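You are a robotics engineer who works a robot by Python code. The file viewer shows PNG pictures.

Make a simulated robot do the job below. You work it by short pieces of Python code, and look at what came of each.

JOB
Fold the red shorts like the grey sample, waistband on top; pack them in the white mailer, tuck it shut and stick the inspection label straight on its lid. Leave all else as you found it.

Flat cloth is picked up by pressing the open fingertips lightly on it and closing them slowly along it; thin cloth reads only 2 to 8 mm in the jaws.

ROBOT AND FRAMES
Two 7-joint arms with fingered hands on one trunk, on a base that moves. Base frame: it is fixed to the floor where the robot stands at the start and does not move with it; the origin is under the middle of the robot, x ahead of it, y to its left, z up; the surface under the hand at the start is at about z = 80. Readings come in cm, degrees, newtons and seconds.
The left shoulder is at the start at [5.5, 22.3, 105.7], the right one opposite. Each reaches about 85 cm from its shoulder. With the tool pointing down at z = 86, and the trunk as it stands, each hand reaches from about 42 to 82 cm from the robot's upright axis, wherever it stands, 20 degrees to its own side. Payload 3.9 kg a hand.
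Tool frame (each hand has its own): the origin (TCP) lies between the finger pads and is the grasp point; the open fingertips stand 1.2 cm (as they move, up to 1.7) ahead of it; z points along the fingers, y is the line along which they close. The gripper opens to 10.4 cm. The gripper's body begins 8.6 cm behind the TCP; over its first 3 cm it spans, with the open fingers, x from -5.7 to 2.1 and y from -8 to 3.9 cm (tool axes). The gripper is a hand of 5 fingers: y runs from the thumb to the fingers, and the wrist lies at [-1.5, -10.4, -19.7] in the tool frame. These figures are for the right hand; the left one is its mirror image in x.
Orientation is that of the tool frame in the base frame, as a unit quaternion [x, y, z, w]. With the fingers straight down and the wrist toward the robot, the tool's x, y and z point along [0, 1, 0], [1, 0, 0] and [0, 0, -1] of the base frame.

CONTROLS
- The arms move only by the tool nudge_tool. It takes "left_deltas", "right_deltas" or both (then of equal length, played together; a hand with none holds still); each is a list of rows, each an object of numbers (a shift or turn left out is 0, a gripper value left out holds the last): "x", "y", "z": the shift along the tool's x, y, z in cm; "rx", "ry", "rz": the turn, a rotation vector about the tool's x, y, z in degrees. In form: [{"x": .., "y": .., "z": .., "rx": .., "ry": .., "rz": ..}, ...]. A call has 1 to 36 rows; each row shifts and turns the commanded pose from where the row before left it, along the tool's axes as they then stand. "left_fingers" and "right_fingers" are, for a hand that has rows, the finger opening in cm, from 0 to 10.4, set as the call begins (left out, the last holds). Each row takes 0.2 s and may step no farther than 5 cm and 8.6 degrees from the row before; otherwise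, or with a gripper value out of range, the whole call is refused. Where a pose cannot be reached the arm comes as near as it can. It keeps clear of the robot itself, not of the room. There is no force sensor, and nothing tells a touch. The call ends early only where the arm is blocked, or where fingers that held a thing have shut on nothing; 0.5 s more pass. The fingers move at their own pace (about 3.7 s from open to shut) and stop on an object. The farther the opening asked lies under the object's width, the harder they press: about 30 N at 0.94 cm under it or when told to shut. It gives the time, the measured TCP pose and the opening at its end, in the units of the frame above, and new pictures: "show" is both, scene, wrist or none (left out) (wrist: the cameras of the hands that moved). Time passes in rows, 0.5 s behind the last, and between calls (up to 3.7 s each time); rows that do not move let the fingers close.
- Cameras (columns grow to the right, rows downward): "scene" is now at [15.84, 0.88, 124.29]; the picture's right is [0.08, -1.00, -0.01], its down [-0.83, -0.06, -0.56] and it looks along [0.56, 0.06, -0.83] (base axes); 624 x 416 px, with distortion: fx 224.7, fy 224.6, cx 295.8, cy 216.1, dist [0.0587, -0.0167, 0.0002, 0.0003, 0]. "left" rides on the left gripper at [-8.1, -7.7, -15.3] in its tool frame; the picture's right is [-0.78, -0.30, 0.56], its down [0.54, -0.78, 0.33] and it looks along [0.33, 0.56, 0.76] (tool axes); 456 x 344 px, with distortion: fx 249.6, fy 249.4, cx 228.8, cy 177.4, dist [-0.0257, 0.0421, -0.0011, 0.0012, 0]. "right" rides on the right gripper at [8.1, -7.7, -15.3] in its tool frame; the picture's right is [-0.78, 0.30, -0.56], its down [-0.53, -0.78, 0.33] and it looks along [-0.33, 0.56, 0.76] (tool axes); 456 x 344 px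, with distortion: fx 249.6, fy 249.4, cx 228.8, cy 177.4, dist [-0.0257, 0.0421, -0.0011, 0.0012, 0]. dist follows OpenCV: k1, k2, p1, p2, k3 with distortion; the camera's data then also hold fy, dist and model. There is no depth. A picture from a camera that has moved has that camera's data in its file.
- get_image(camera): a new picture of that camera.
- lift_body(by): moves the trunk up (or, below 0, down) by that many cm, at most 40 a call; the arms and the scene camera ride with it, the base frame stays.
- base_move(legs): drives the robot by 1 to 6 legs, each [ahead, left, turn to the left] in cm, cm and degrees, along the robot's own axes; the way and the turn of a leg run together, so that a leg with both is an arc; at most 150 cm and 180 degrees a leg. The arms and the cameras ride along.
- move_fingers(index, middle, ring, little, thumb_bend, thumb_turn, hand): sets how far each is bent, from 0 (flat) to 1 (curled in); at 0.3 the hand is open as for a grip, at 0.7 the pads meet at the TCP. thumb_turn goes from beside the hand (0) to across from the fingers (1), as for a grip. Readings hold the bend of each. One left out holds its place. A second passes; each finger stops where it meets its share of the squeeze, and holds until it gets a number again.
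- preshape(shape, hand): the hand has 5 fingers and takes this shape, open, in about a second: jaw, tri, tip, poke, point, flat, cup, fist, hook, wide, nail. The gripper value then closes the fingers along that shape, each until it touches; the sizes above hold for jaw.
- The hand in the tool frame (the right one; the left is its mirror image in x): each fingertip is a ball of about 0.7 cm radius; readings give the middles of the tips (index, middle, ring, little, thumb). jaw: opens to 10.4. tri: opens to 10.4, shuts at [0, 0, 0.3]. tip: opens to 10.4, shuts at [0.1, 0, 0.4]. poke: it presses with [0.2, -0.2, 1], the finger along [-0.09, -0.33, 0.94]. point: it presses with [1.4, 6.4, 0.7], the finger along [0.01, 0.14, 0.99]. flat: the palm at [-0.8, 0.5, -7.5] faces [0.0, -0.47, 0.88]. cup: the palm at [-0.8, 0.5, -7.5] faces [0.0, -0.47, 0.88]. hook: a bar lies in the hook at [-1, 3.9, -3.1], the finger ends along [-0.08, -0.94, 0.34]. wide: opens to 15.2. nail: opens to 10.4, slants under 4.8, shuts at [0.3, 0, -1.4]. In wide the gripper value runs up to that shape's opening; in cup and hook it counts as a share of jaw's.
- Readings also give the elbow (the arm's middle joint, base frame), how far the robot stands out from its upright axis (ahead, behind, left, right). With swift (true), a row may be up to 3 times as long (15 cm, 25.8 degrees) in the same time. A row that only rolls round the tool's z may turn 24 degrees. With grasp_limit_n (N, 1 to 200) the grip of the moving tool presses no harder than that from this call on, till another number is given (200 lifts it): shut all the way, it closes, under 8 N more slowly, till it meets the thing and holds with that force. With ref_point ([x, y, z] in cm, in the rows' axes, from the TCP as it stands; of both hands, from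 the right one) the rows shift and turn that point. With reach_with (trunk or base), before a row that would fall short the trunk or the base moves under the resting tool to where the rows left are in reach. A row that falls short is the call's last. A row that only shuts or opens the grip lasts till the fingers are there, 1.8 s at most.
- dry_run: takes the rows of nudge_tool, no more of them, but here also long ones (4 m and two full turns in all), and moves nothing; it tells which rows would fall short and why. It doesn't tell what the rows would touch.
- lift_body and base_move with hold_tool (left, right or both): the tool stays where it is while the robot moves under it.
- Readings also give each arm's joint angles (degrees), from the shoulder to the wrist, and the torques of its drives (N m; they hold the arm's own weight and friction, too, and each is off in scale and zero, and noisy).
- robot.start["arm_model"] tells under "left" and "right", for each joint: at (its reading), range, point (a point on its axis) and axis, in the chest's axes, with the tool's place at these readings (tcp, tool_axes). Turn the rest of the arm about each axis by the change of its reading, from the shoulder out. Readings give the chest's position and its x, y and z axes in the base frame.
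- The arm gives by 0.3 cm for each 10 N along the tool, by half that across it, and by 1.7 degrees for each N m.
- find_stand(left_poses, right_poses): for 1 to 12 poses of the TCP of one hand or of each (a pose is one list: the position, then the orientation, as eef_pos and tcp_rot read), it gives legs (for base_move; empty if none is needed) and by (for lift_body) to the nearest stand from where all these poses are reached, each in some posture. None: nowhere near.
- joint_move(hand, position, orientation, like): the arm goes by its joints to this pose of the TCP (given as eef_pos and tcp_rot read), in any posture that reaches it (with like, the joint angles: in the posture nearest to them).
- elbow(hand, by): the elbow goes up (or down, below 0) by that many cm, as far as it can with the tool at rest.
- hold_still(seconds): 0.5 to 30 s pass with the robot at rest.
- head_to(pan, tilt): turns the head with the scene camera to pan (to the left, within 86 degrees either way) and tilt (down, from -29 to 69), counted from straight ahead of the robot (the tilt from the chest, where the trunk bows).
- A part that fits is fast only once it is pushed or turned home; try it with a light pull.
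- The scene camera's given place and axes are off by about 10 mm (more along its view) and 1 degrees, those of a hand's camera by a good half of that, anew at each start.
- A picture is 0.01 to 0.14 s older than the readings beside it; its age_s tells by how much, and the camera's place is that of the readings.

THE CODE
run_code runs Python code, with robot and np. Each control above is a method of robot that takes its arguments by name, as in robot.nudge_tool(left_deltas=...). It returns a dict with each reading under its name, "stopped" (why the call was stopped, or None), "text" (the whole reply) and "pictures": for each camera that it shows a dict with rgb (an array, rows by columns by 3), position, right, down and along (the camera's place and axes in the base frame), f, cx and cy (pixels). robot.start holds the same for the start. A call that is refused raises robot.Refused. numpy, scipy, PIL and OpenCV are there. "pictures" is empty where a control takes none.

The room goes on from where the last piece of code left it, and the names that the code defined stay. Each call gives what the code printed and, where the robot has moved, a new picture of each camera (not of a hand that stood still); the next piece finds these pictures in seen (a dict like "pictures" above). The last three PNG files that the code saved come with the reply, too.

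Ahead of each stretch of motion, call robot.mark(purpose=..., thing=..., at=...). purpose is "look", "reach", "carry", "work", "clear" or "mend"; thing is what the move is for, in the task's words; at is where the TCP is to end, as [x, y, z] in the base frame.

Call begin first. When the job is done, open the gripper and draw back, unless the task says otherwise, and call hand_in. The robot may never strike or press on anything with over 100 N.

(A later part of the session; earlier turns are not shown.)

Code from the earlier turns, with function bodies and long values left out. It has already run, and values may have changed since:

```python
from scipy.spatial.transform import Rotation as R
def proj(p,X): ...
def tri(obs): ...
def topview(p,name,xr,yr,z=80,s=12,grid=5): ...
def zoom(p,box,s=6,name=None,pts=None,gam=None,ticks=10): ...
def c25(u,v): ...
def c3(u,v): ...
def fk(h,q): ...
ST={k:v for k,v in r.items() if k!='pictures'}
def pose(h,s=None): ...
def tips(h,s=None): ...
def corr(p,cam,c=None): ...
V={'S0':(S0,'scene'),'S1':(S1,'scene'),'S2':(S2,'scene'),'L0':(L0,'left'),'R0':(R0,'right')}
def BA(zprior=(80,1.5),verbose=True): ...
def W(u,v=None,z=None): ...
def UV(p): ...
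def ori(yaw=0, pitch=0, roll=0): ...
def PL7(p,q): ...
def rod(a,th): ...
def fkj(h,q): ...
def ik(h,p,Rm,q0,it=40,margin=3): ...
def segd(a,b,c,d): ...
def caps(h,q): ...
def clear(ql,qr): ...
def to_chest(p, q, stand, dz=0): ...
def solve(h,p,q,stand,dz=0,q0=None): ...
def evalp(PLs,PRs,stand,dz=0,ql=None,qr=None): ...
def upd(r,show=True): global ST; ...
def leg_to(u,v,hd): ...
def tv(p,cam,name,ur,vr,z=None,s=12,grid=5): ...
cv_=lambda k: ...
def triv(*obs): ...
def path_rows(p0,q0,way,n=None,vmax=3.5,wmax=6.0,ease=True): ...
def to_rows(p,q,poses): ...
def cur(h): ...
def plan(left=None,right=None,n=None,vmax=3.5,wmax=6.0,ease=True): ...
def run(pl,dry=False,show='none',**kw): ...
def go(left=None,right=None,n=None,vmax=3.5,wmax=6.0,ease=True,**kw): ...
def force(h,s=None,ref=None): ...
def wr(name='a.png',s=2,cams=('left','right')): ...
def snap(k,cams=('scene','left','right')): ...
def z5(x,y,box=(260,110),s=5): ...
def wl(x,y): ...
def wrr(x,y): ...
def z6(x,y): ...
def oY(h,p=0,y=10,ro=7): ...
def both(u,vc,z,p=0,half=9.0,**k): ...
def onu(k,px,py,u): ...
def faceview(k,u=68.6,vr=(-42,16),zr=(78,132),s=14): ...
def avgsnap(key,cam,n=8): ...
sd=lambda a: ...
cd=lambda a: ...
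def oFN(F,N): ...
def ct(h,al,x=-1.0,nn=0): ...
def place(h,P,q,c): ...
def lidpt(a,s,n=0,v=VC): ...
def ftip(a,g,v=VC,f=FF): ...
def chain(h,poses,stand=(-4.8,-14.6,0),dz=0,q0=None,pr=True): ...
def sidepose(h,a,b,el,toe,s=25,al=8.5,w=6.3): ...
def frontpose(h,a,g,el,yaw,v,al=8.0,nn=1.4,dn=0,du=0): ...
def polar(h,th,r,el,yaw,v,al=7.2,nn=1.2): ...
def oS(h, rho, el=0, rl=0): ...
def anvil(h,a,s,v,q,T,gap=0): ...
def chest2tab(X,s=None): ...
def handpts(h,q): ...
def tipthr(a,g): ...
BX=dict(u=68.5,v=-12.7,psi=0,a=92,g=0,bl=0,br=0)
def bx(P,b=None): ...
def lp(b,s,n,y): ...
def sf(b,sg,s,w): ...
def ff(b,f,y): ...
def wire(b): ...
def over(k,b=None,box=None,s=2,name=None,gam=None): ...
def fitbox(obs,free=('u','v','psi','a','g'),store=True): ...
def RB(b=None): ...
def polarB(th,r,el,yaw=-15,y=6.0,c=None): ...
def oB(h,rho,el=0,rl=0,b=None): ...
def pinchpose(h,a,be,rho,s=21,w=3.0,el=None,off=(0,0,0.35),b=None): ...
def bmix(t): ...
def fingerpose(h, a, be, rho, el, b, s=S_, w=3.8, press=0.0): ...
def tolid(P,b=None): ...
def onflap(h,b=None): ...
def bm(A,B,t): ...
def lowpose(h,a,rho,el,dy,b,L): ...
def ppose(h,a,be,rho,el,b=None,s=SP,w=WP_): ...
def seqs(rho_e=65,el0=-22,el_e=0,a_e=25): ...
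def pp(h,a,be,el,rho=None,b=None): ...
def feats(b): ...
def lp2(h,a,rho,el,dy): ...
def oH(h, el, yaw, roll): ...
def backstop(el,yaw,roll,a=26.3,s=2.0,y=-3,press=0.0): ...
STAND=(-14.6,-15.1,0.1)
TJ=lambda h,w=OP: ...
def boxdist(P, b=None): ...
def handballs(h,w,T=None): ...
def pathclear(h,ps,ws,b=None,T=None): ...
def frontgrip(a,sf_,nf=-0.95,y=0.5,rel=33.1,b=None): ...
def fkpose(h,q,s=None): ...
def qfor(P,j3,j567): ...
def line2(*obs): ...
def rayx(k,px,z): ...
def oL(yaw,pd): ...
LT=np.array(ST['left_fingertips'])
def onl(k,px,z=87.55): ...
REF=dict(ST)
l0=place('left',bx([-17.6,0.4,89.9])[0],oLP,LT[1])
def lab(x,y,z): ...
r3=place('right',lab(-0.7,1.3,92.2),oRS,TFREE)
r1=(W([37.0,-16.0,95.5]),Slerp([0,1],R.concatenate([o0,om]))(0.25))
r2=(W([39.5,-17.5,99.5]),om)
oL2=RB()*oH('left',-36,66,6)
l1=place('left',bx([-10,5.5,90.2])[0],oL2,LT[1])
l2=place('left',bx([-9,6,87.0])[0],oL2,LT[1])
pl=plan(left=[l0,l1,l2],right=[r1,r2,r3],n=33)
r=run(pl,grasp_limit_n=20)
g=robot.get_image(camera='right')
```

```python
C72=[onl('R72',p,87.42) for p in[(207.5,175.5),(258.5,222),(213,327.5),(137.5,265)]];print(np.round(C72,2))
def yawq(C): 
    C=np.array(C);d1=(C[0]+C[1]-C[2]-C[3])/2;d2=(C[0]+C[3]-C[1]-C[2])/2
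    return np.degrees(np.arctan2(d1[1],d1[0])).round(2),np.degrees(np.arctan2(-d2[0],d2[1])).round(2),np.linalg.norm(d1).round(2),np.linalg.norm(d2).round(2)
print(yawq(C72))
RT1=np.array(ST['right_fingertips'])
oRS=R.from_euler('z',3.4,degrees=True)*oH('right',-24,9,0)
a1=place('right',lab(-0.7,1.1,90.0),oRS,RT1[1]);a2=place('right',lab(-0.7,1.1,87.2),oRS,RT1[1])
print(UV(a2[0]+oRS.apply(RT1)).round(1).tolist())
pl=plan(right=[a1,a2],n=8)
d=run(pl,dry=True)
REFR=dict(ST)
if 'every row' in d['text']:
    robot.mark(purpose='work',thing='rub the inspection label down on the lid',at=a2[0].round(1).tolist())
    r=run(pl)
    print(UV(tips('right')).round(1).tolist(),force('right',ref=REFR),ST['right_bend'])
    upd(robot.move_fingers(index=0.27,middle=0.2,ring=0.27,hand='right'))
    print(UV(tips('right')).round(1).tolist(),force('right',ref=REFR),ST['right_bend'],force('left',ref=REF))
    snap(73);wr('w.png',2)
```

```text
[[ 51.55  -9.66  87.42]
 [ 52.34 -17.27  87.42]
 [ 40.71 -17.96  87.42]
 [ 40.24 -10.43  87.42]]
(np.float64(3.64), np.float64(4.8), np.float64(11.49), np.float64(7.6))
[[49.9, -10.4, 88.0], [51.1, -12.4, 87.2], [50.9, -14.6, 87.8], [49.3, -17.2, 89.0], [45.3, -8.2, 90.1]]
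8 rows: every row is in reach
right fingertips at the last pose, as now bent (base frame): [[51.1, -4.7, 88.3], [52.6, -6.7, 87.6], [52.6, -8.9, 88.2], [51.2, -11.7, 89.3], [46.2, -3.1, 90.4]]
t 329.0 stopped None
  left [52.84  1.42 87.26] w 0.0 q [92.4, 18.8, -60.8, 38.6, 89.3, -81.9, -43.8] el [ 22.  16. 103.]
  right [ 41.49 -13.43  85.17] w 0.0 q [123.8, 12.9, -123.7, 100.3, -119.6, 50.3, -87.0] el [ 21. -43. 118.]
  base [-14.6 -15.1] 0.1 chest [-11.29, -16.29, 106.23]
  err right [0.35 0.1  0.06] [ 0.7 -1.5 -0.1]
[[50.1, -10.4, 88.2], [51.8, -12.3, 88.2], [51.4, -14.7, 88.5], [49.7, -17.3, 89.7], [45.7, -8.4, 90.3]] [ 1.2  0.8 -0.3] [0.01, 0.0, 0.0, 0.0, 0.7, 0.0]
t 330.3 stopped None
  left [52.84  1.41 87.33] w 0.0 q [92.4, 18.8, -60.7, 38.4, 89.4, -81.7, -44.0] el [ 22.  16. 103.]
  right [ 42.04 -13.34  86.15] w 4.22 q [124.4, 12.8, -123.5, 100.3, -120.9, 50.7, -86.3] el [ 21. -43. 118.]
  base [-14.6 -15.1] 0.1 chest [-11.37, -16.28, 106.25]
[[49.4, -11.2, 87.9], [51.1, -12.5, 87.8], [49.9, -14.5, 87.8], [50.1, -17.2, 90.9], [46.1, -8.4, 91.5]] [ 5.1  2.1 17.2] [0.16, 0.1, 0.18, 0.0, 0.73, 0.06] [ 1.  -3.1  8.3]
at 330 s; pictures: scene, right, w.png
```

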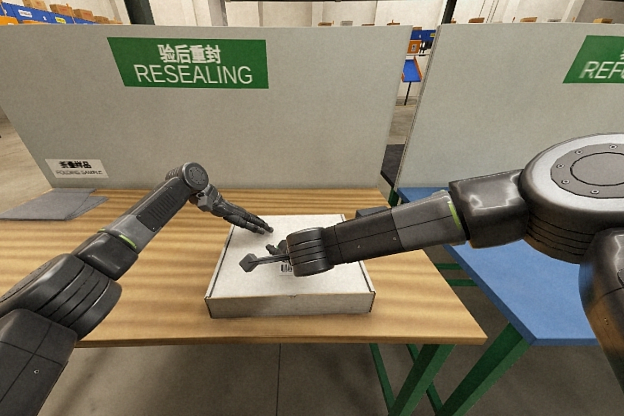

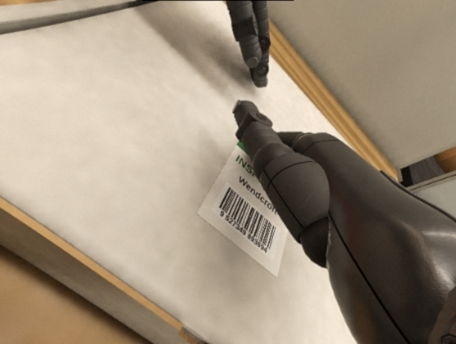

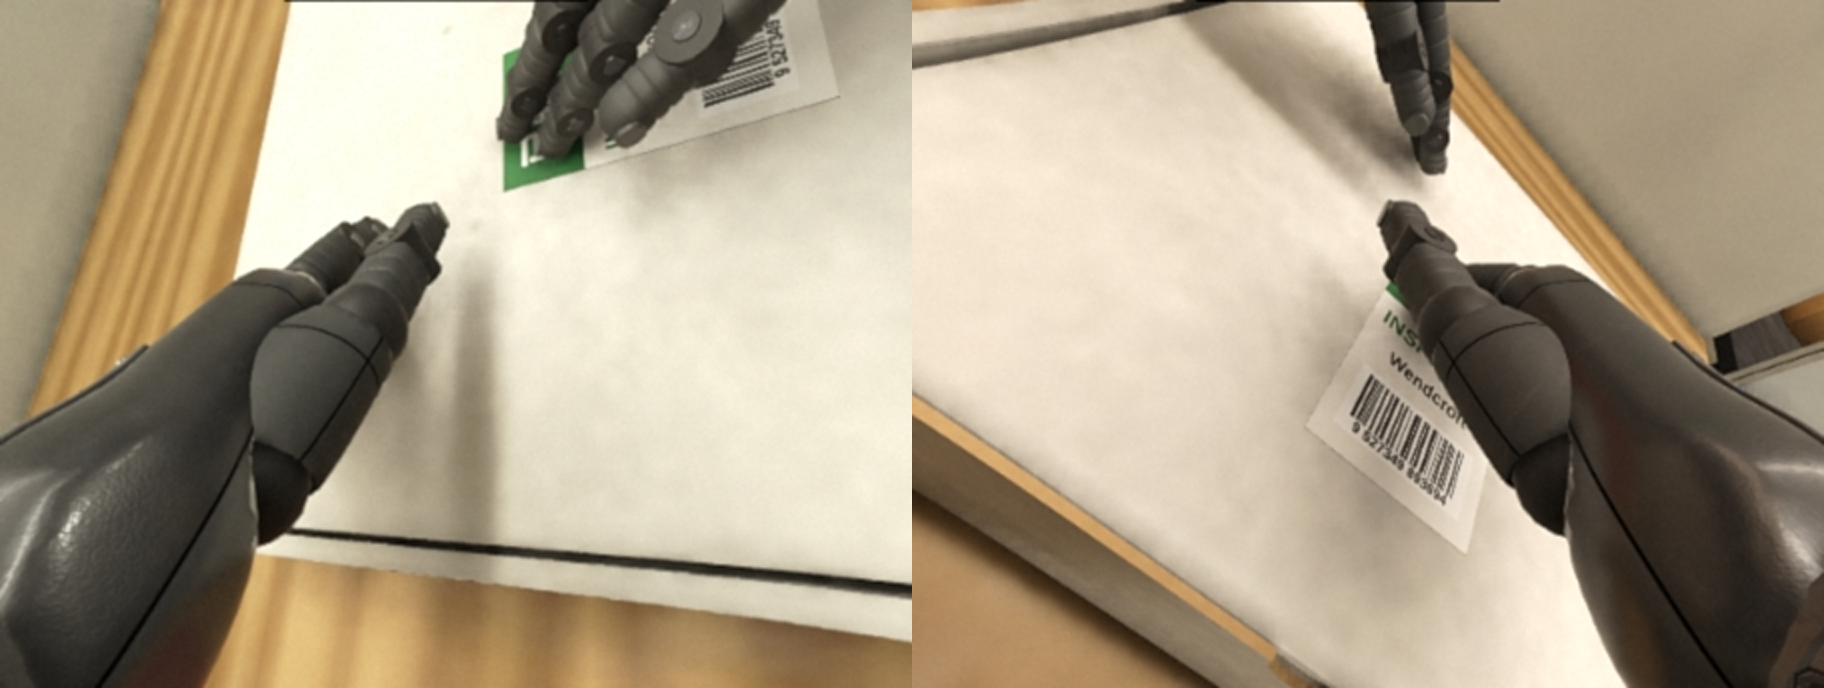

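```python
a3=place('right',lab(-4.0,1.1,87.4),oRS,RT1[1])
r=go(right=[a3],n=5)
print(UV(tips('right')).round(1).tolist(),force('right',ref=REFR),ST['right_bend'],force('left',ref=REF))
snap(74);wr('w.png',2)
tv(*V['L74'],'b.png',(32,62),(-30,0),z=87.42,s=30)
```

```text
t 331.8 stopped None
  left [52.79  1.59 86.99] w 0.0 q [92.4, 18.6, -61.2, 38.2, 88.9, -82.1, -43.6] el [ 22.  16. 103.]
  right [ 38.77 -13.53  86.25] w 4.32 q [125.8, 14.1, -122.7, 107.8, -123.7, 54.9, -80.6] el [ 20. -44. 119.]
  base [-14.6 -15.1] 0.1 chest [-11.3, -16.28, 106.24]
  err right [0.93 0.19 0.94] [ 1.  -3.5 -0.5]
[[45.9, -11.6, 87.9], [47.6, -12.9, 87.8], [46.4, -14.7, 87.8], [46.8, -17.4, 91.0], [42.8, -8.6, 91.6]] [ 5.1 -0.1 18.4] [0.18, 0.11, 0.2, 0.0, 0.73, 0.06] [ 0.8 -0.3  3.5]
at 332 s; pictures: scene, right, left, w.png, b.png
```

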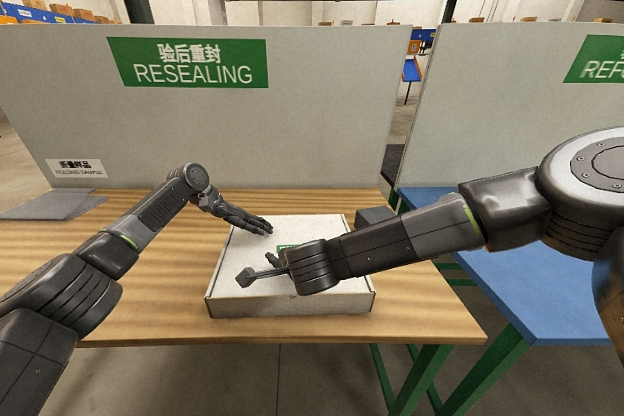

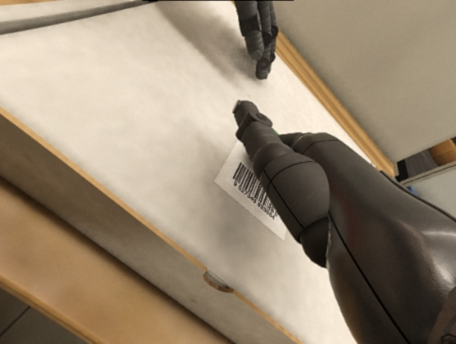

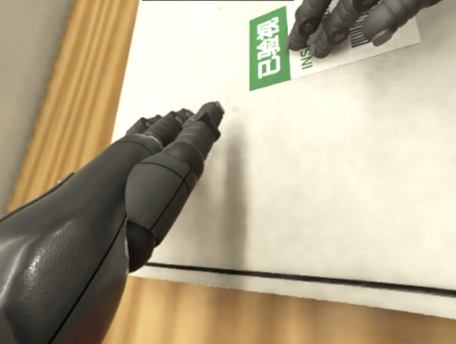

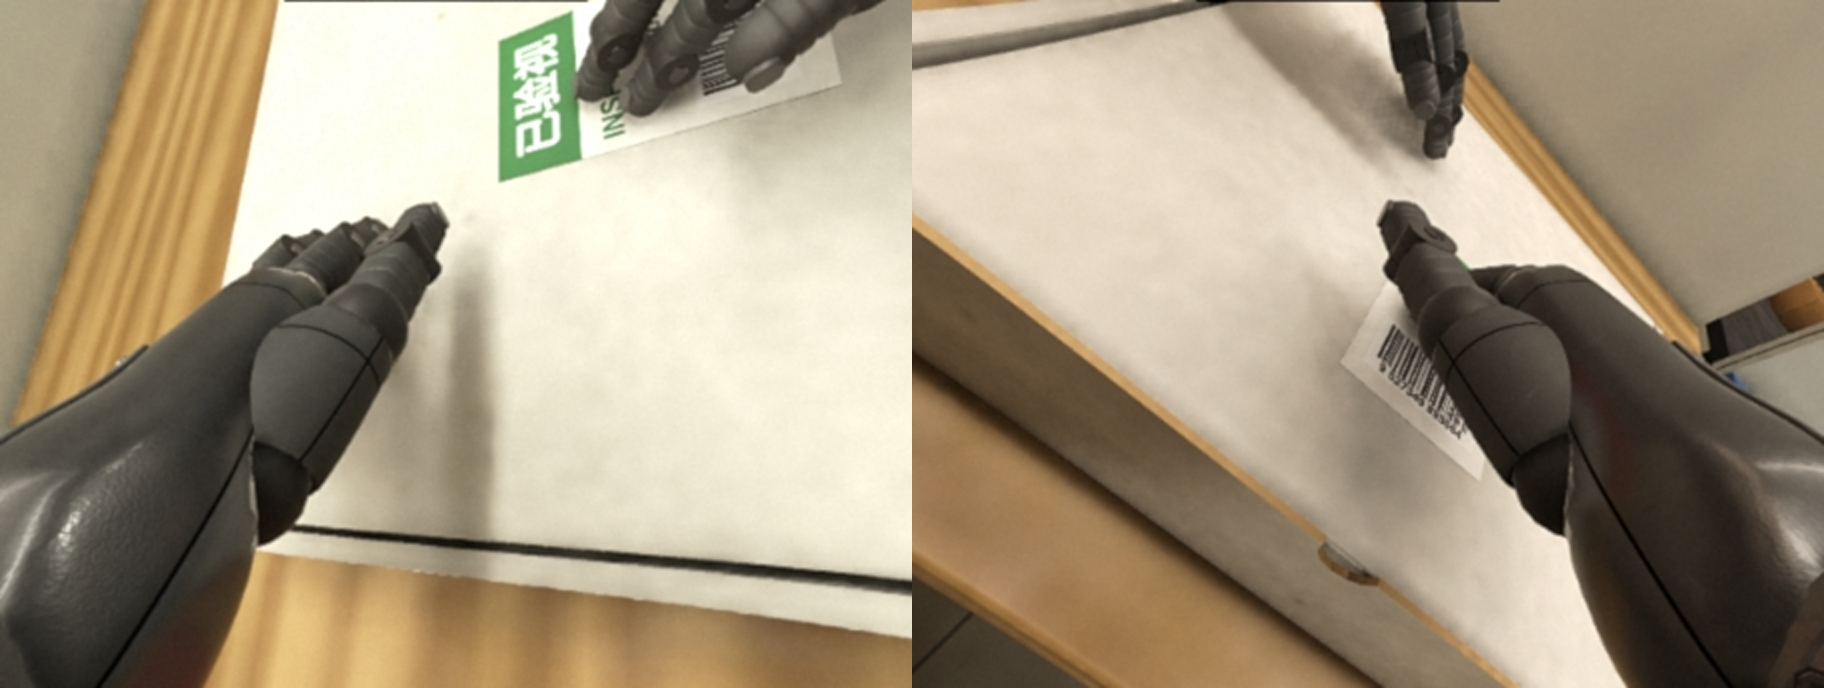

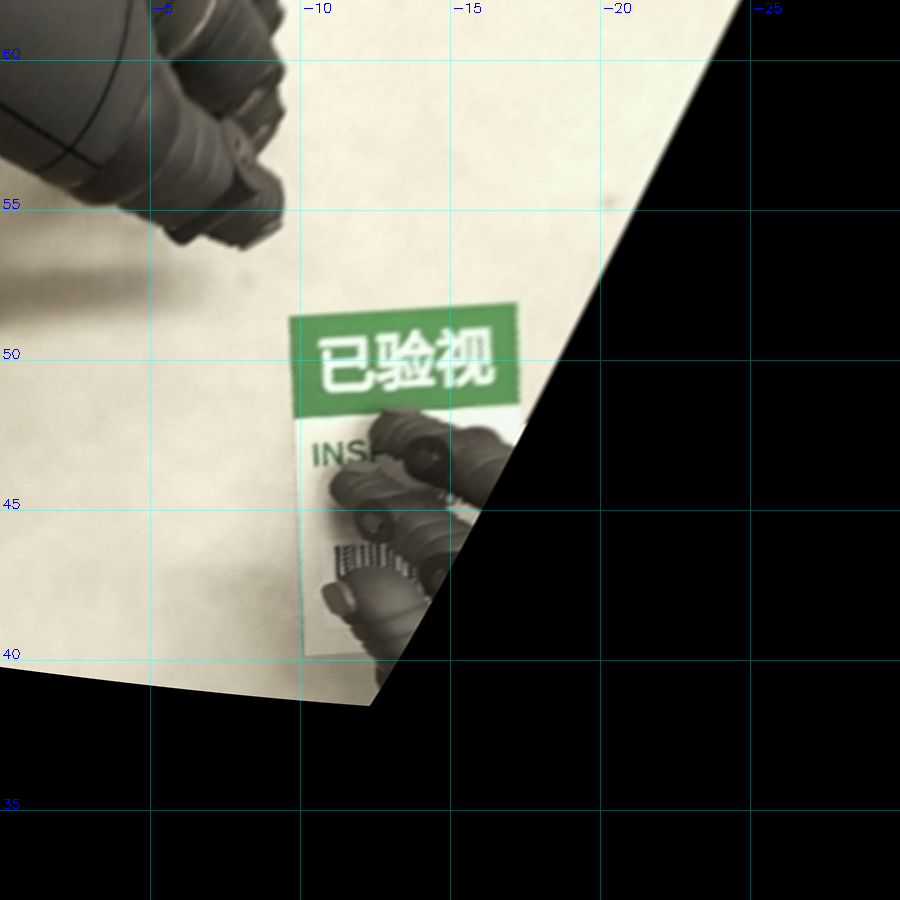

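```python
def sp(x,y,z): return place('right',lab(x,y,z),oRS,RT1[1])
pl=plan(right=[sp(-11.1,0.7,87.6)],n=8)
pl2={'right':path_rows(*pl['right'][-1],[sp(-10.4,0.9,91.2),sp(0.6,2.2,91.6)],9)}
pl={'right':pl['right']+pl2['right']}
d=run(pl,dry=True)
if 'every row' in d['text']:
    robot.mark(purpose='work',thing='rub the inspection label down on the lid',at=pl['right'][-1][0].round(1).tolist())
    r=run(pl)
    print(UV(tips('right')).round(1).tolist(),force('right',ref=REFR),ST['right_bend'],force('left',ref=REF))
    print(ST['right_fingertips']);print(UV(tips('left')).round(1).tolist())
    snap(75);wr('w.png',2)
    tv(*V['R75'],'b.png',(32,62),(-30,0),z=87.42,s=30)
```

```text
17 rows: every row is in reach
right fingertips at the last pose, as now bent (base frame): [[50.7, -4.8, 90.9], [52.6, -5.8, 90.9], [51.6, -7.9, 90.8], [52.3, -10.5, 94.0], [47.5, -2.1, 94.8]]
t 335.6 stopped None
  left [52.97  1.45 87.23] w 0.0 q [92.4, 18.7, -60.9, 38.3, 89.1, -81.7, -43.6] el [ 22.  16. 103.]
  right [ 42.7  -12.35  89.65] w 4.62 q [125.7, 12.5, -118.7, 95.8, -111.0, 53.1, -96.0] el [ 20. -43. 119.]
  base [-14.6 -15.1] 0.1 chest [-11.24, -16.31, 106.32]
  err right [0.33 0.   0.14] [ 0.3 -1.1 -0.4]
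[[48.7, -10.9, 90.2], [50.6, -11.7, 90.2], [49.2, -13.8, 90.2], [50.9, -16.2, 94.1], [47.0, -7.3, 94.8]] [ 1.1  0.3 -0.6] [0.3, 0.18, 0.29, 0.0, 0.34, 0.18] [ 3.  -2.4  6.7]
[[0.21, 6.18, -0.03], [-0.99, 7.92, 0.14], [-2.82, 6.1, 0.0], [-5.48, 7.62, -3.76], [4.0, 5.65, -4.62]]
[[57.0, -7.6, 88.7], [59.2, -7.4, 88.0], [60.7, -5.6, 88.3], [61.9, -2.7, 89.7], [52.7, -5.6, 91.6]]
at 336 s; pictures: scene, right, w.png, b.png
```

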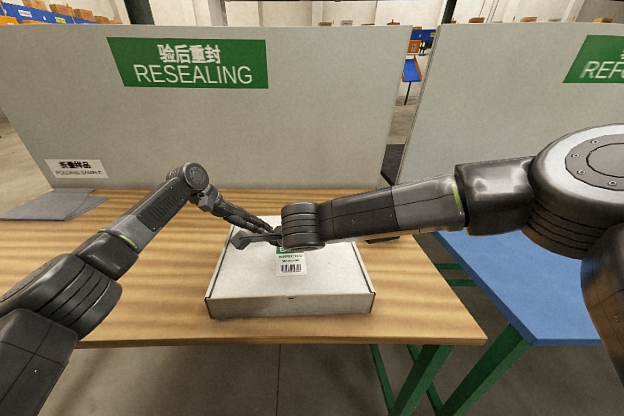

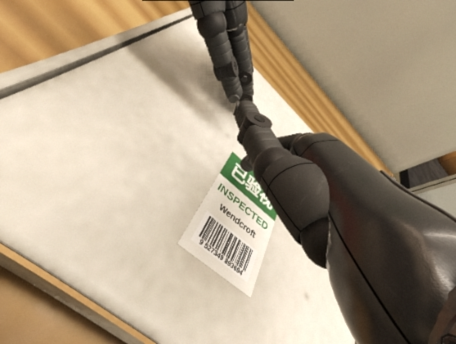

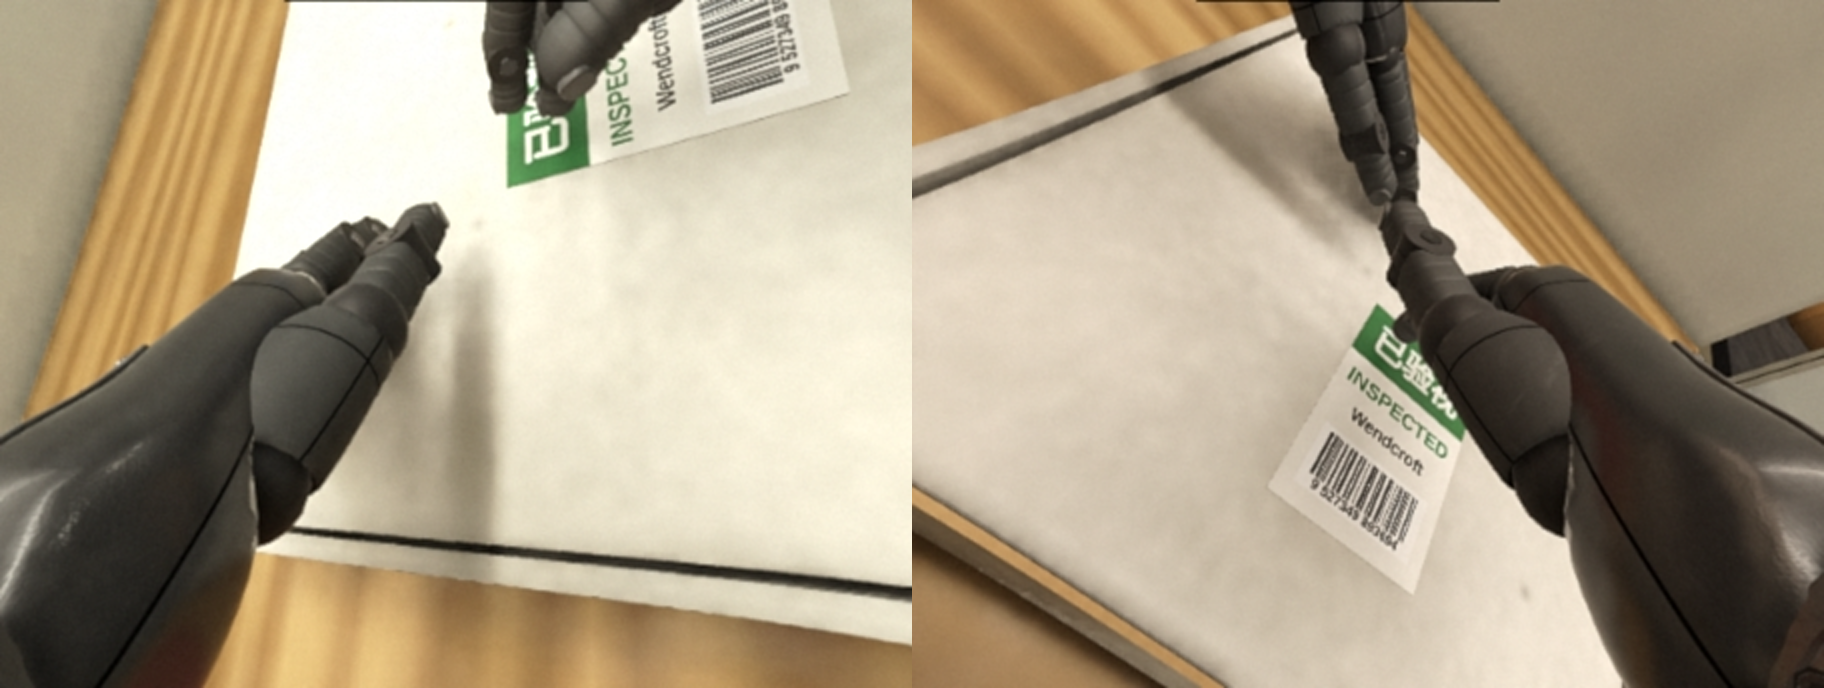

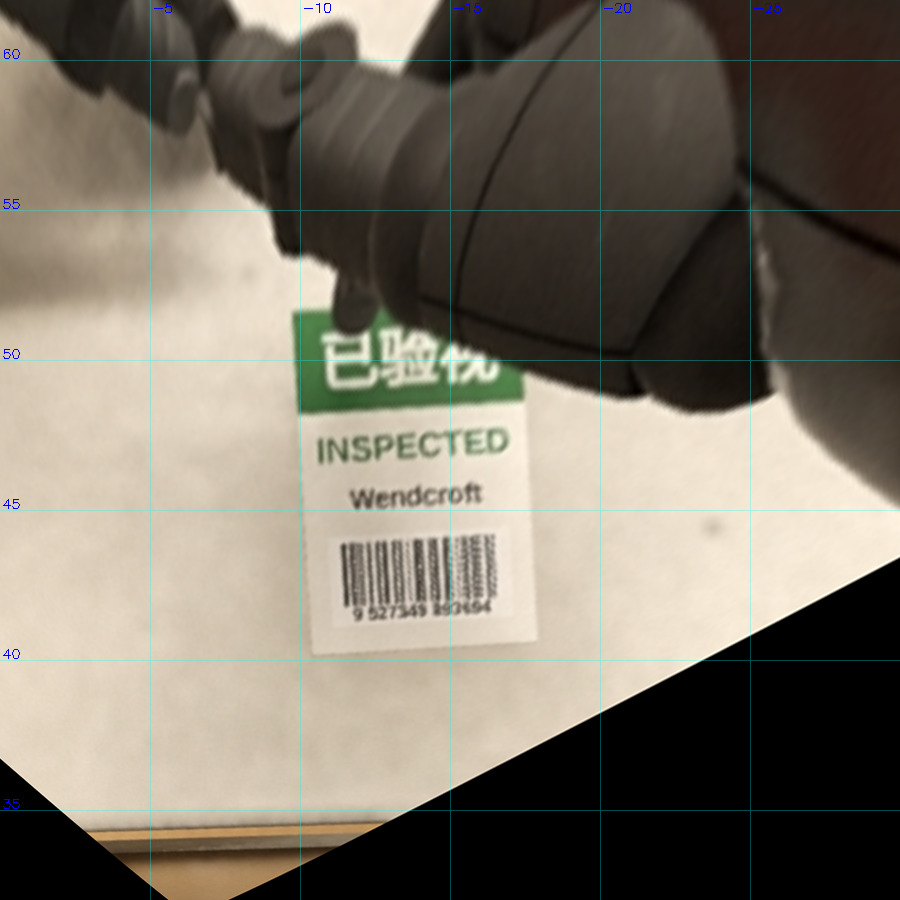

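```python
p1=path_rows(*cur('right'),[sp(2.6,2.6,90.6),sp(3.0,2.6,88.5)],5)
p2=path_rows(*p1[-1],[sp(-9.7,2.6,88.5)],10)
pl={'right':p1+p2}
d=run(pl,dry=True)
if 'every row' in d['text']:
    r=run(pl)
    print(UV(tips('right')).round(1).tolist(),force('right',ref=REFR),ST['right_bend'],force('left',ref=REF))
    snap(76);wr('w.png',2)
```

```text
15 rows: every row is in reach
right fingertips at the last pose, as now bent (base frame): [[39.5, -6.7, 86.9], [41.4, -7.3, 86.8], [40.4, -9.7, 86.9], [42.2, -11.8, 90.7], [37.4, -3.4, 91.5]]
t 339.1 stopped None
  left [52.99  1.37 87.26] w 0.0 q [92.5, 18.6, -60.8, 38.2, 89.2, -81.6, -43.6] el [ 22.  16. 103.]
  right [ 32.88 -12.49  86.84] w 4.55 q [124.1, 14.9, -115.7, 117.5, -124.7, 65.9, -75.8] el [ 20. -44. 118.]
  base [-14.6 -15.1] 0.1 chest [-11.26, -16.32, 106.24]
  err right [0.82 0.07 0.43] [ 0.9 -2.9 -0.5]
[[39.0, -11.0, 87.8], [41.0, -11.8, 87.7], [39.6, -14.0, 87.7], [40.9, -16.4, 91.5], [37.0, -7.5, 92.1]] [ 4.3 -0.4 14.5] [0.28, 0.16, 0.28, 0.0, 0.34, 0.18] [ 3.8 -3.9  6.5]
at 339 s; pictures: scene, right, w.png
```

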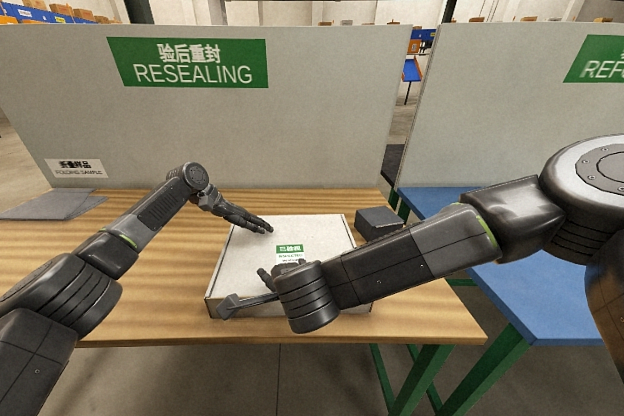

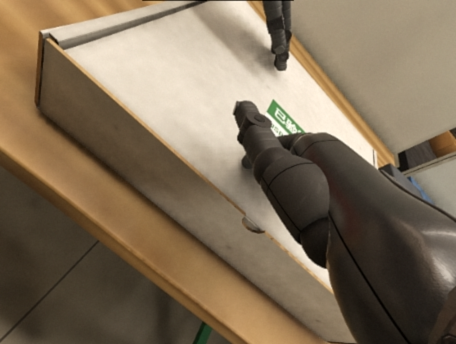

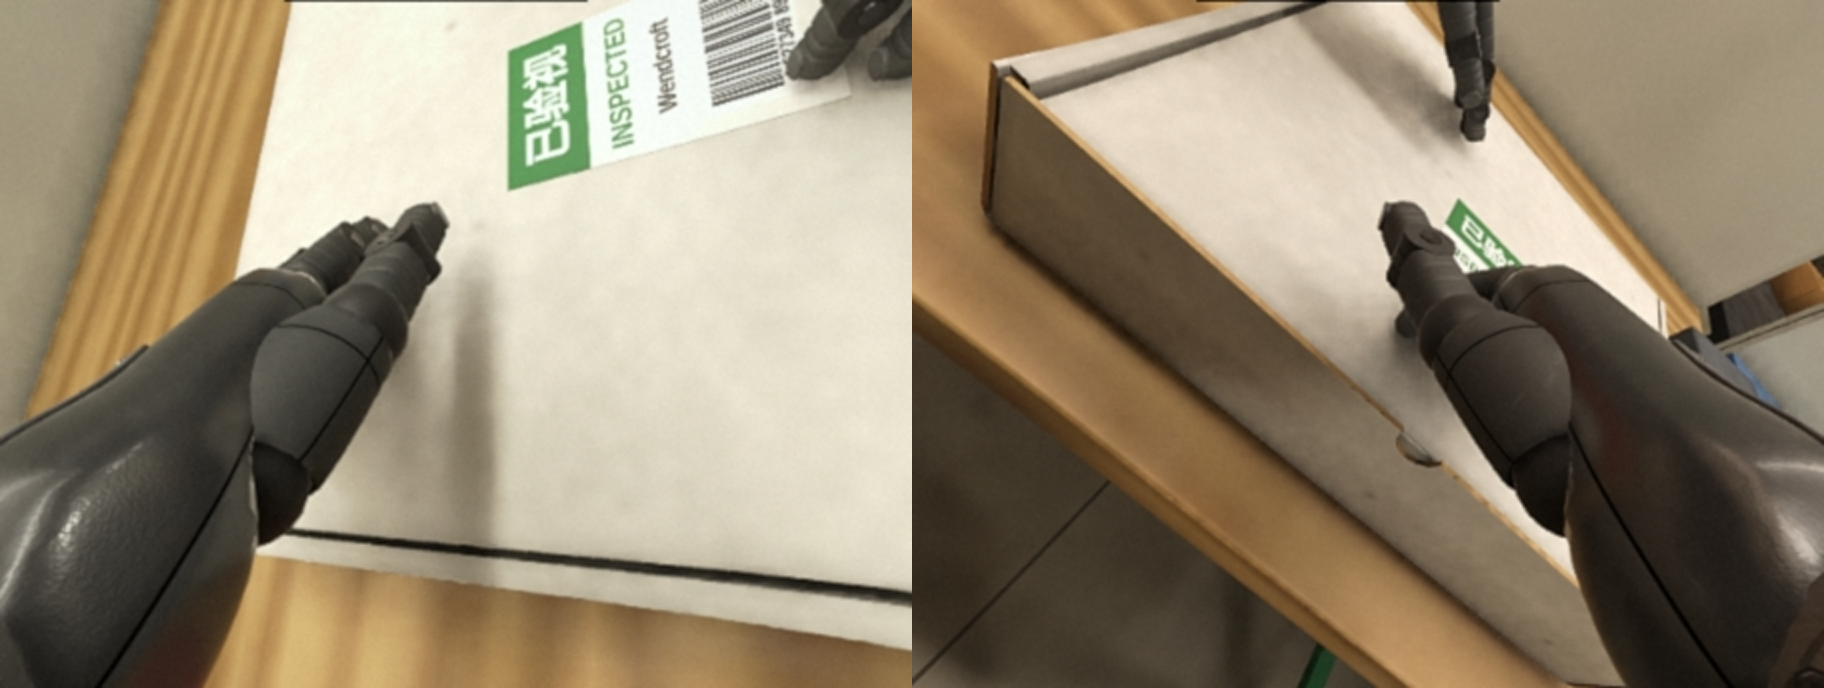

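```python
p0=path_rows(*cur('right'),[sp(-9.0,2.2,91.6),sp(1.6,-0.6,91.6),sp(2.9,-0.7,88.5)],13)
p1=path_rows(*p0[-1],[sp(-9.7,-0.7,88.5)],10)
pl={'right':p0+p1}
d=run(pl,dry=True)
if 'every row' in d['text']:
    r=run(pl)
    print(UV(tips('right')).round(1).tolist(),force('right',ref=REFR),ST['right_bend'],force('left',ref=REF))
    snap(77);wr('w.png',2)
    # plan the withdrawal
    oLe=RB()*oH('left',-30,40,6);oRe=RB()*oH('right',-26,20,0)
    pLe=(W([40,12,101]),oLe);pRe=(W([29,-31,101]),oRe)
    pl=plan(left=[(cur('left')[0]+[0,0,3.5],cur('left')[1]),pLe],right=[(cur('right')[0]+[0,0,4],cur('right')[1]),pRe])
    d=run(pl,dry=True)
    cl=chain('left',pl['left'],stand=STAND,pr=3);cr=chain('right',pl['right'],stand=STAND,pr=3)
    print(np.min([clear(a[0],b[0]) for a,b in zip(cl,cr)],0))
```

```text
23 rows: every row is in reach
right fingertips at the last pose, as now bent (base frame): [[40.2, -9.9, 87.0], [42.2, -10.5, 86.9], [41.1, -12.9, 87.0], [42.7, -15.1, 90.6], [37.9, -6.7, 91.5]]
t 344.2 stopped None
  left [52.96  1.43 87.23] w 0.0 q [92.4, 18.6, -60.8, 38.0, 89.2, -81.7, -43.8] el [ 22.  16. 103.]
  right [ 33.04 -15.81  86.83] w 4.55 q [123.7, 21.3, -116.5, 121.1, -126.8, 65.3, -78.3] el [ 20. -47. 118.]
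  base [-14.6 -15.1] 0.1 chest [-11.31, -16.31, 106.29]
  err right [0.78 0.04 0.42] [ 0.7 -2.9 -0.5]
[[39.4, -14.3, 87.8], [41.3, -15.1, 87.7], [39.7, -17.3, 87.7], [41.1, -19.7, 91.5], [37.1, -10.8, 92.1]] [ 4.8  0.1 14. ] [0.27, 0.16, 0.27, 0.0, 0.34, 0.18] [ 2.7 -2.4  6.8]
9 rows: every row is in reach
left fingertips at the last pose, as now bent (base frame): [[46.8, 10.9, 103.1], [48.6, 12.3, 102.3], [49.0, 14.7, 102.6], [48.2, 17.7, 103.8], [42.0, 10.5, 105.7]]
right fingertips at the last pose, as now bent (base frame): [[37.9, -24.4, 101.2], [39.9, -24.7, 101.1], [39.1, -27.3, 101.2], [41.2, -29.1, 104.8], [35.1, -21.6, 105.7]]
    0 [52.  2. 88.] [ 93.  20. -61.  39.  89. -84. -43.] 0.01 31
    4 [49.  4. 97.] [ 96.  32. -59.  61.  89. -86. -19.] 0.0 29
    8 [ 40.  12. 101.] [ 94.  55. -53.  90.  92. -87.   1.] 0.03 28
    0 [ 32. -16.  87.] [ 125.   20. -115.  120. -121.   65.  -81.] 0.0 24
    4 [ 31. -20.  97.] [ 136.   31. -110.  122. -103.   63. -100.] 0.0 22
    8 [ 29. -31. 101.] [ 143.   55. -109.  127.  -90.   64. -127.] 0.0 17
[15.98465749 14.10021451]
at 344 s; pictures: scene, right, w.png
```

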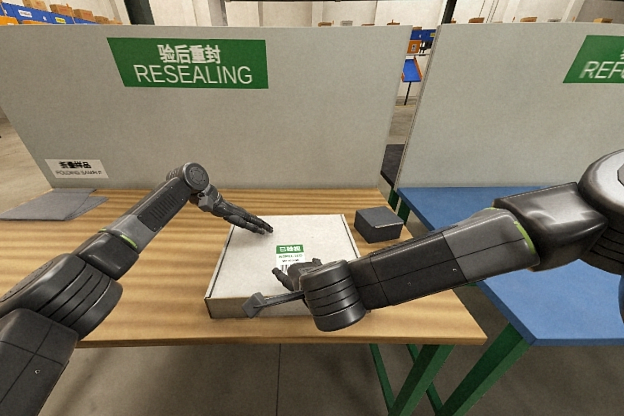

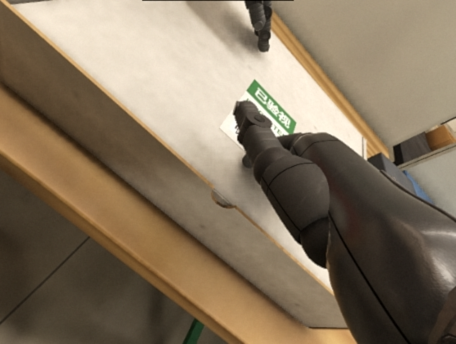

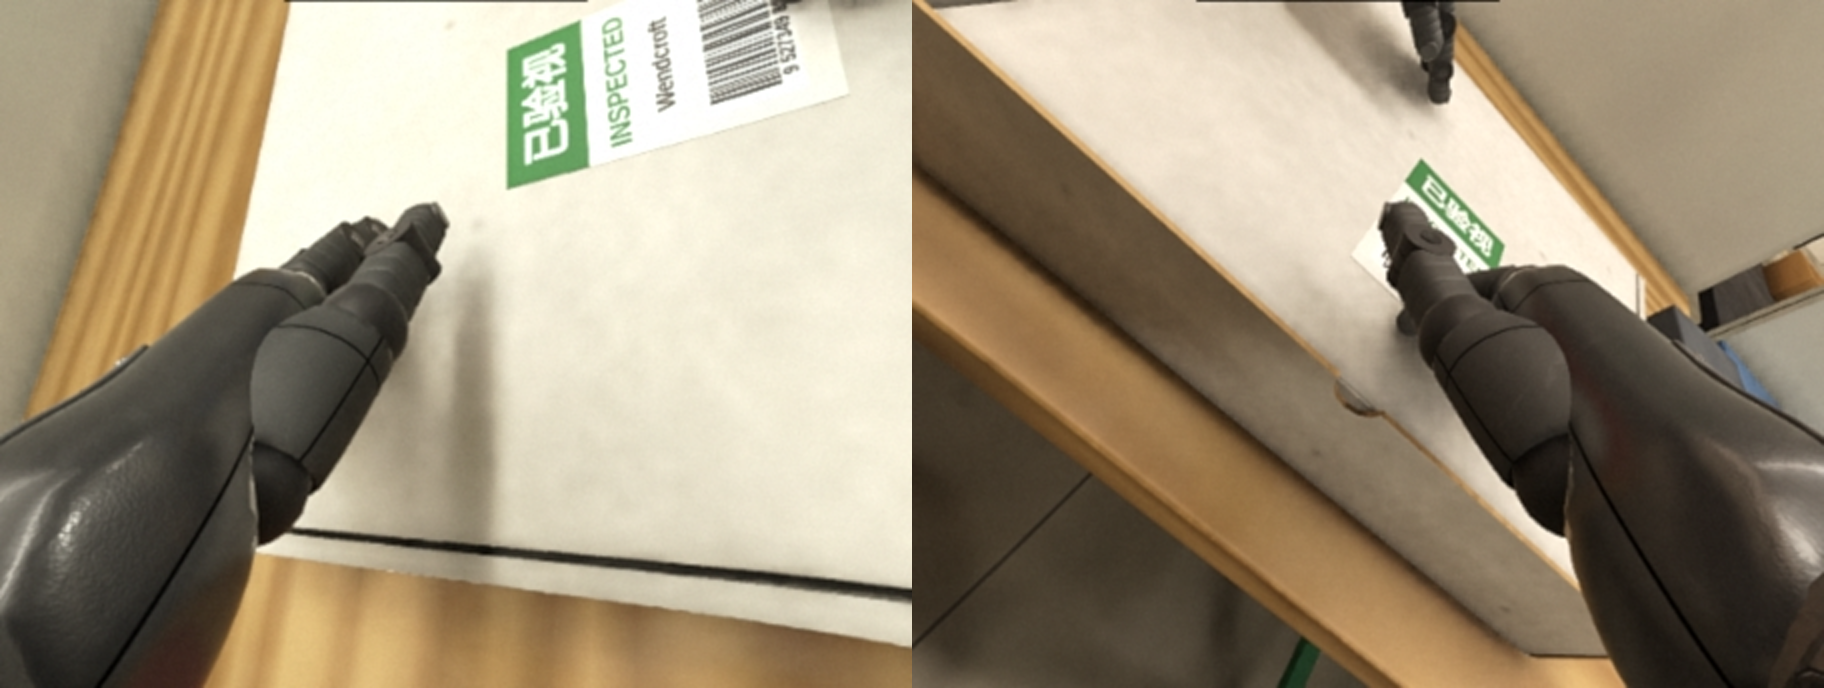

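```python
oRe=RB()*oH('right',-24,8,10)
pLe=(W([39,14,102]),oLe);pRe=(W([30,-35,101]),oRe)
pl=plan(left=[(cur('left')[0]+[0,0,3.5],cur('left')[1]),pLe],right=[(cur('right')[0]+[0,0,4],cur('right')[1]),pRe],n=13)
d=run(pl,dry=True)
if 'every row' in d['text']:
    robot.mark(purpose='clear',thing='white mailer with the inspection label',at=pRe[0].round(1).tolist())
    r=run(pl,left_fingers=10.4,right_fingers=10.4)
    print(UV(tips('right')).round(1).tolist());print(UV(tips('left')).round(1).tolist())
    snap(78);wr('w.png',2)
    zoom(V['S78'][0],(180,190,420,340),5,'a.png')
    tv(*V['S78'],'b.png',(28,74),(-38,12),z=87.45,s=20)
```

```text
13 rows: every row is in reach
left fingertips at the last pose, as now bent (base frame): [[45.6, 12.8, 104.1], [47.4, 14.2, 103.3], [47.8, 16.6, 103.6], [47.0, 19.6, 104.8], [40.8, 12.4, 106.7]]
right fingertips at the last pose, as now bent (base frame): [[40.1, -30.1, 101.4], [41.9, -30.9, 101.1], [40.4, -33.1, 100.8], [41.9, -36.0, 104.1], [38.2, -27.4, 106.4]]
t 347.3 stopped None
  left [ 39.22  13.97 101.92] w 0.0 q [94.4, 55.9, -52.7, 89.1, 92.9, -88.5, -0.6] el [ 10.  34. 105.]
  right [ 29.95 -35.13 100.64] w 0.0 q [143.8, 65.8, -111.9, 129.4, -96.6, 64.9, -114.9] el [  2. -66. 116.]
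  base [-14.6 -15.1] 0.1 chest [-11.37, -16.34, 106.37]
  err left [ 0.22 -0.03 -0.08] [-0.  -0.  -0.1]
  err right [-0.05 -0.13 -0.36] [ 0.2 -1.3 -0.1]
[[39.3, -33.5, 104.1], [40.4, -35.6, 103.4], [39.8, -37.9, 103.4], [37.8, -40.5, 104.1], [34.8, -31.5, 106.4]]
[[46.7, 7.6, 104.1], [48.4, 9.0, 103.0], [49.2, 11.2, 103.7], [48.9, 14.2, 104.8], [41.8, 7.7, 106.7]]
at 347 s; pictures: scene, right, left, w.png, a.png, b.png
```

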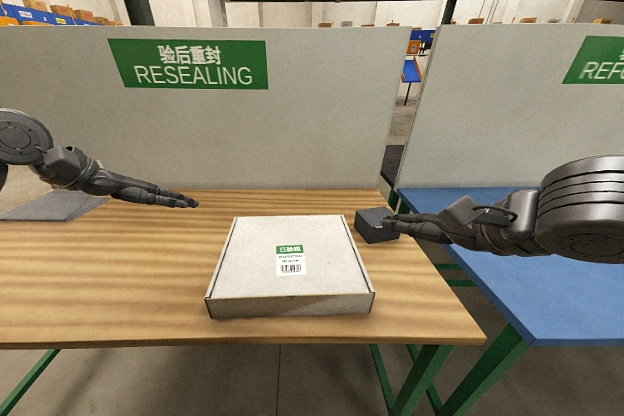

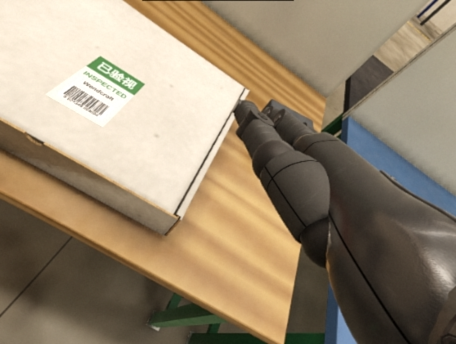

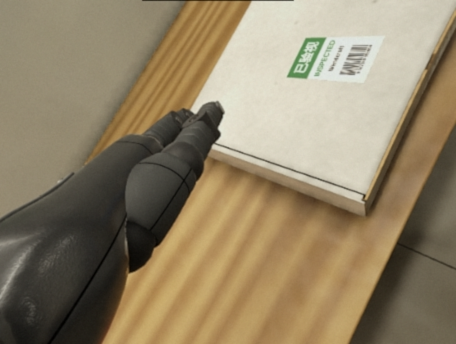

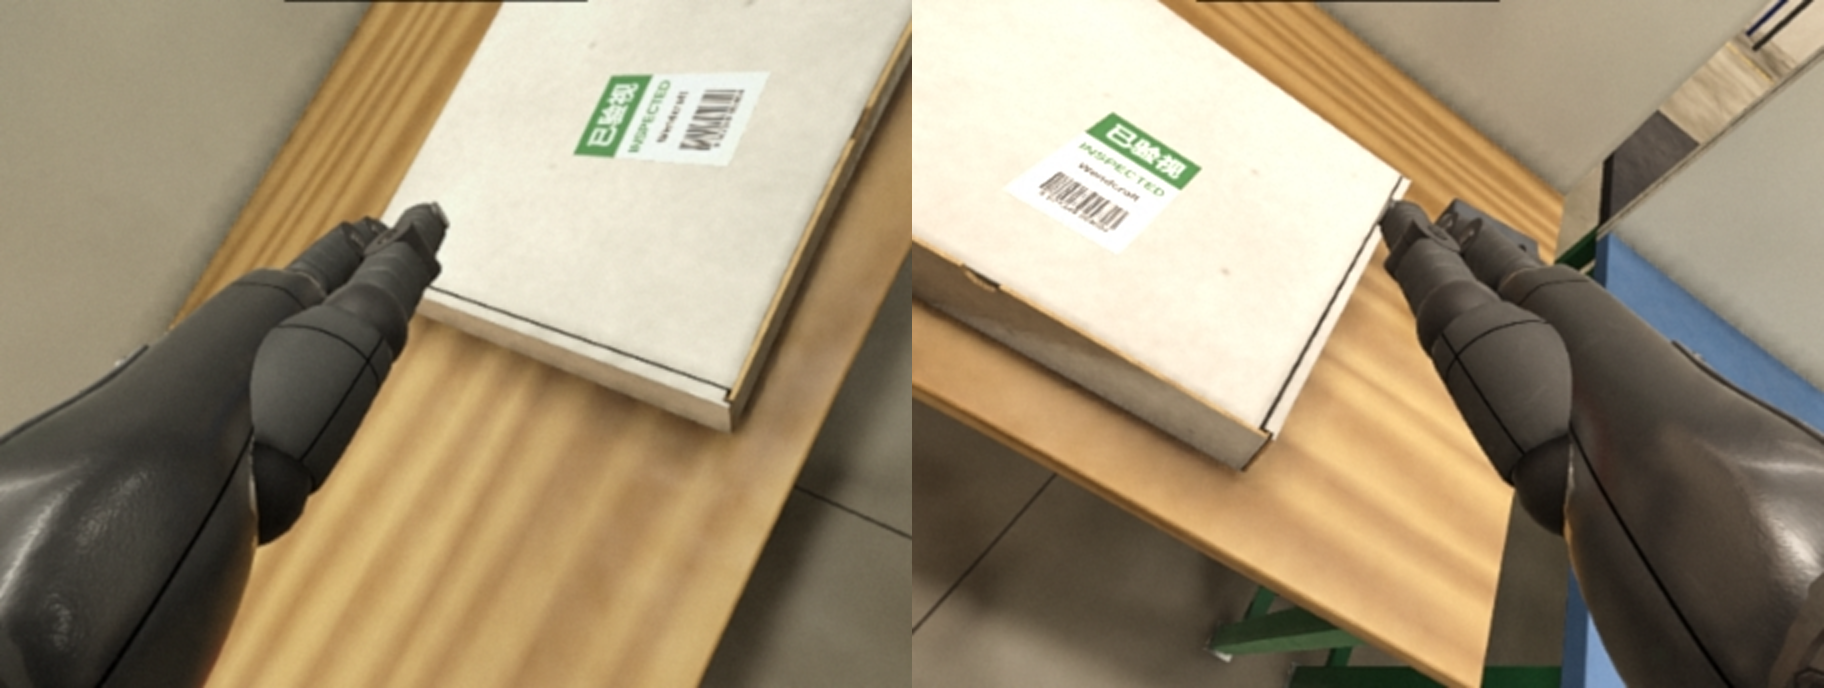

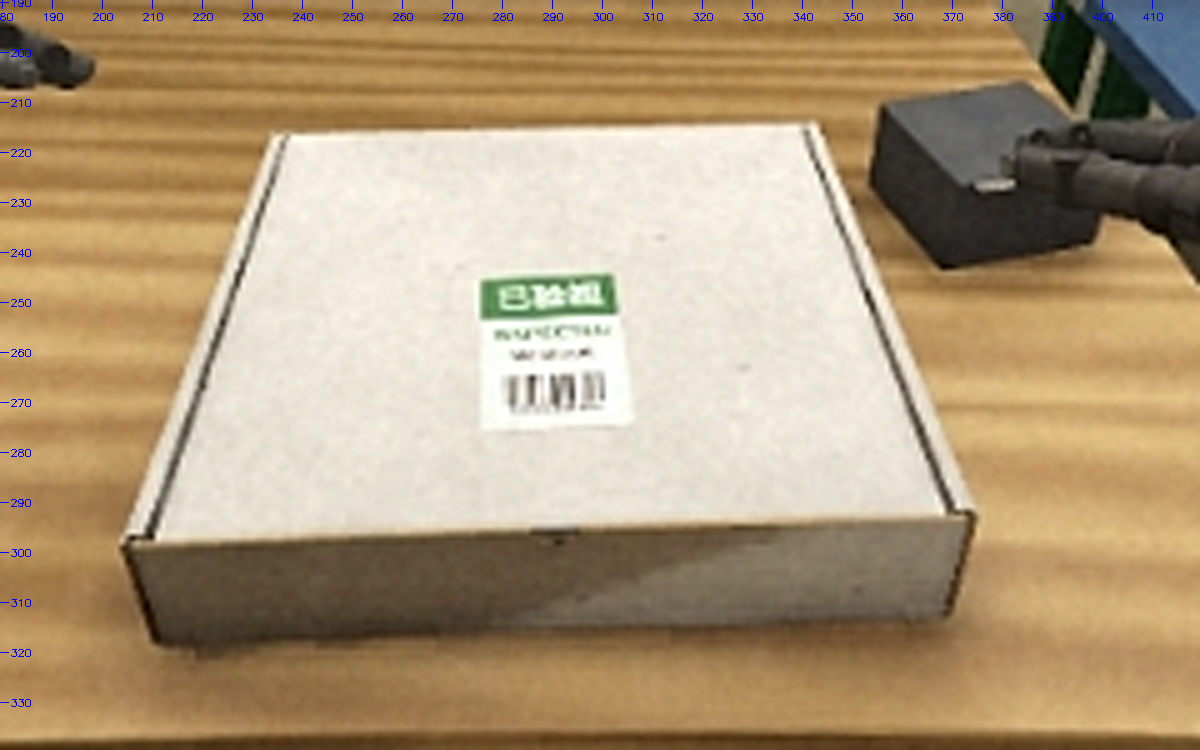

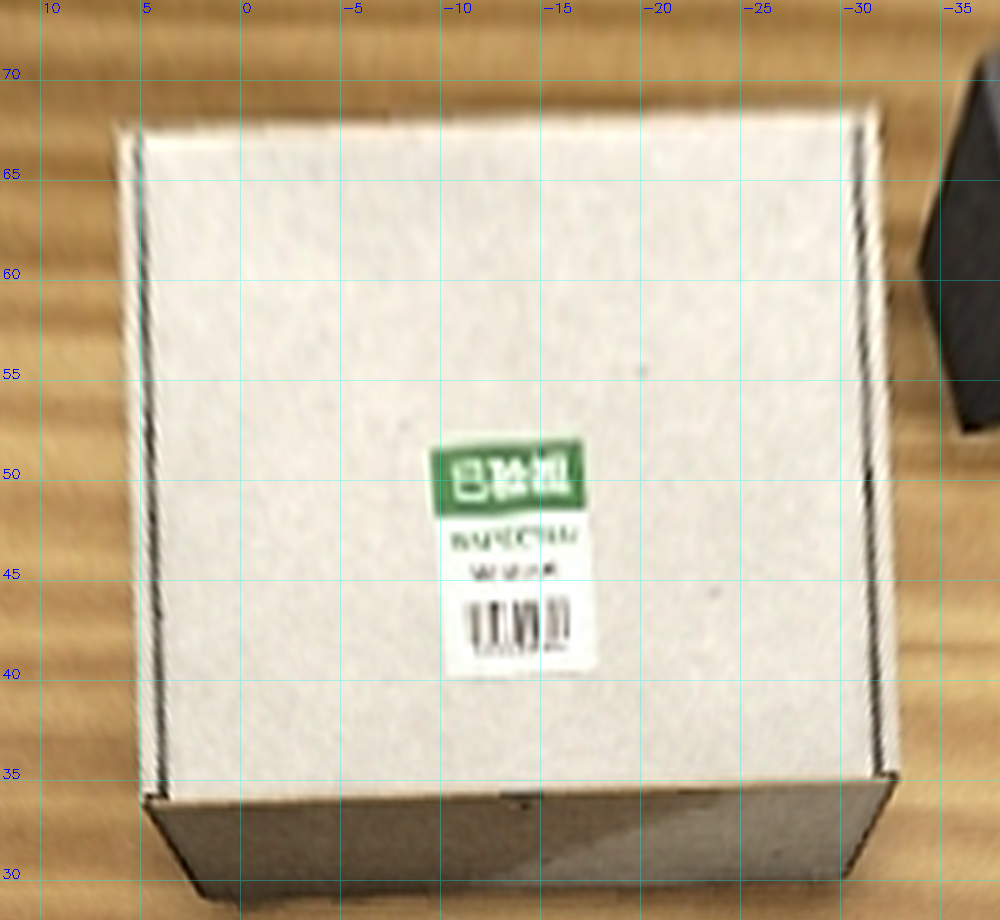

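```python
Lp=[(286.5,77),(305,37),(384.5,35.5),(364,82.5)];Rp=[(100,55.5),(145,83),(102.5,126.5),(45,94)]
C=[tri([(cv_('L78'),*a),(cv_('R78'),*b)]) for a,b in zip(Lp,Rp)]
C3=np.array([UV(c[0]) for c in C]);print(C3.round(2),[c[1] for c in C]);print('label yaw',yawq(C3),'box yaw',BX['psi'])
zoom(V['L78'][0],(270,20,400,100),8,'a.png',gam=1.5)
zoom(V['R78'][0],(20,40,160,150),7,'b.png',gam=2)
```

```text
[[ 51.57  -9.55  87.38]
 [ 52.12 -17.11  87.5 ]
 [ 40.81 -17.82  87.14]
 [ 40.22 -10.3   87.25]] [[0.02, 0.02], [0.01, 0.01], [0.0, 0.0], [0.01, 0.01]]
label yaw (np.float64(3.7), np.float64(4.33), np.float64(11.36), np.float64(7.57)) box yaw 1.9
at 347 s; pictures: a.png, b.png
```

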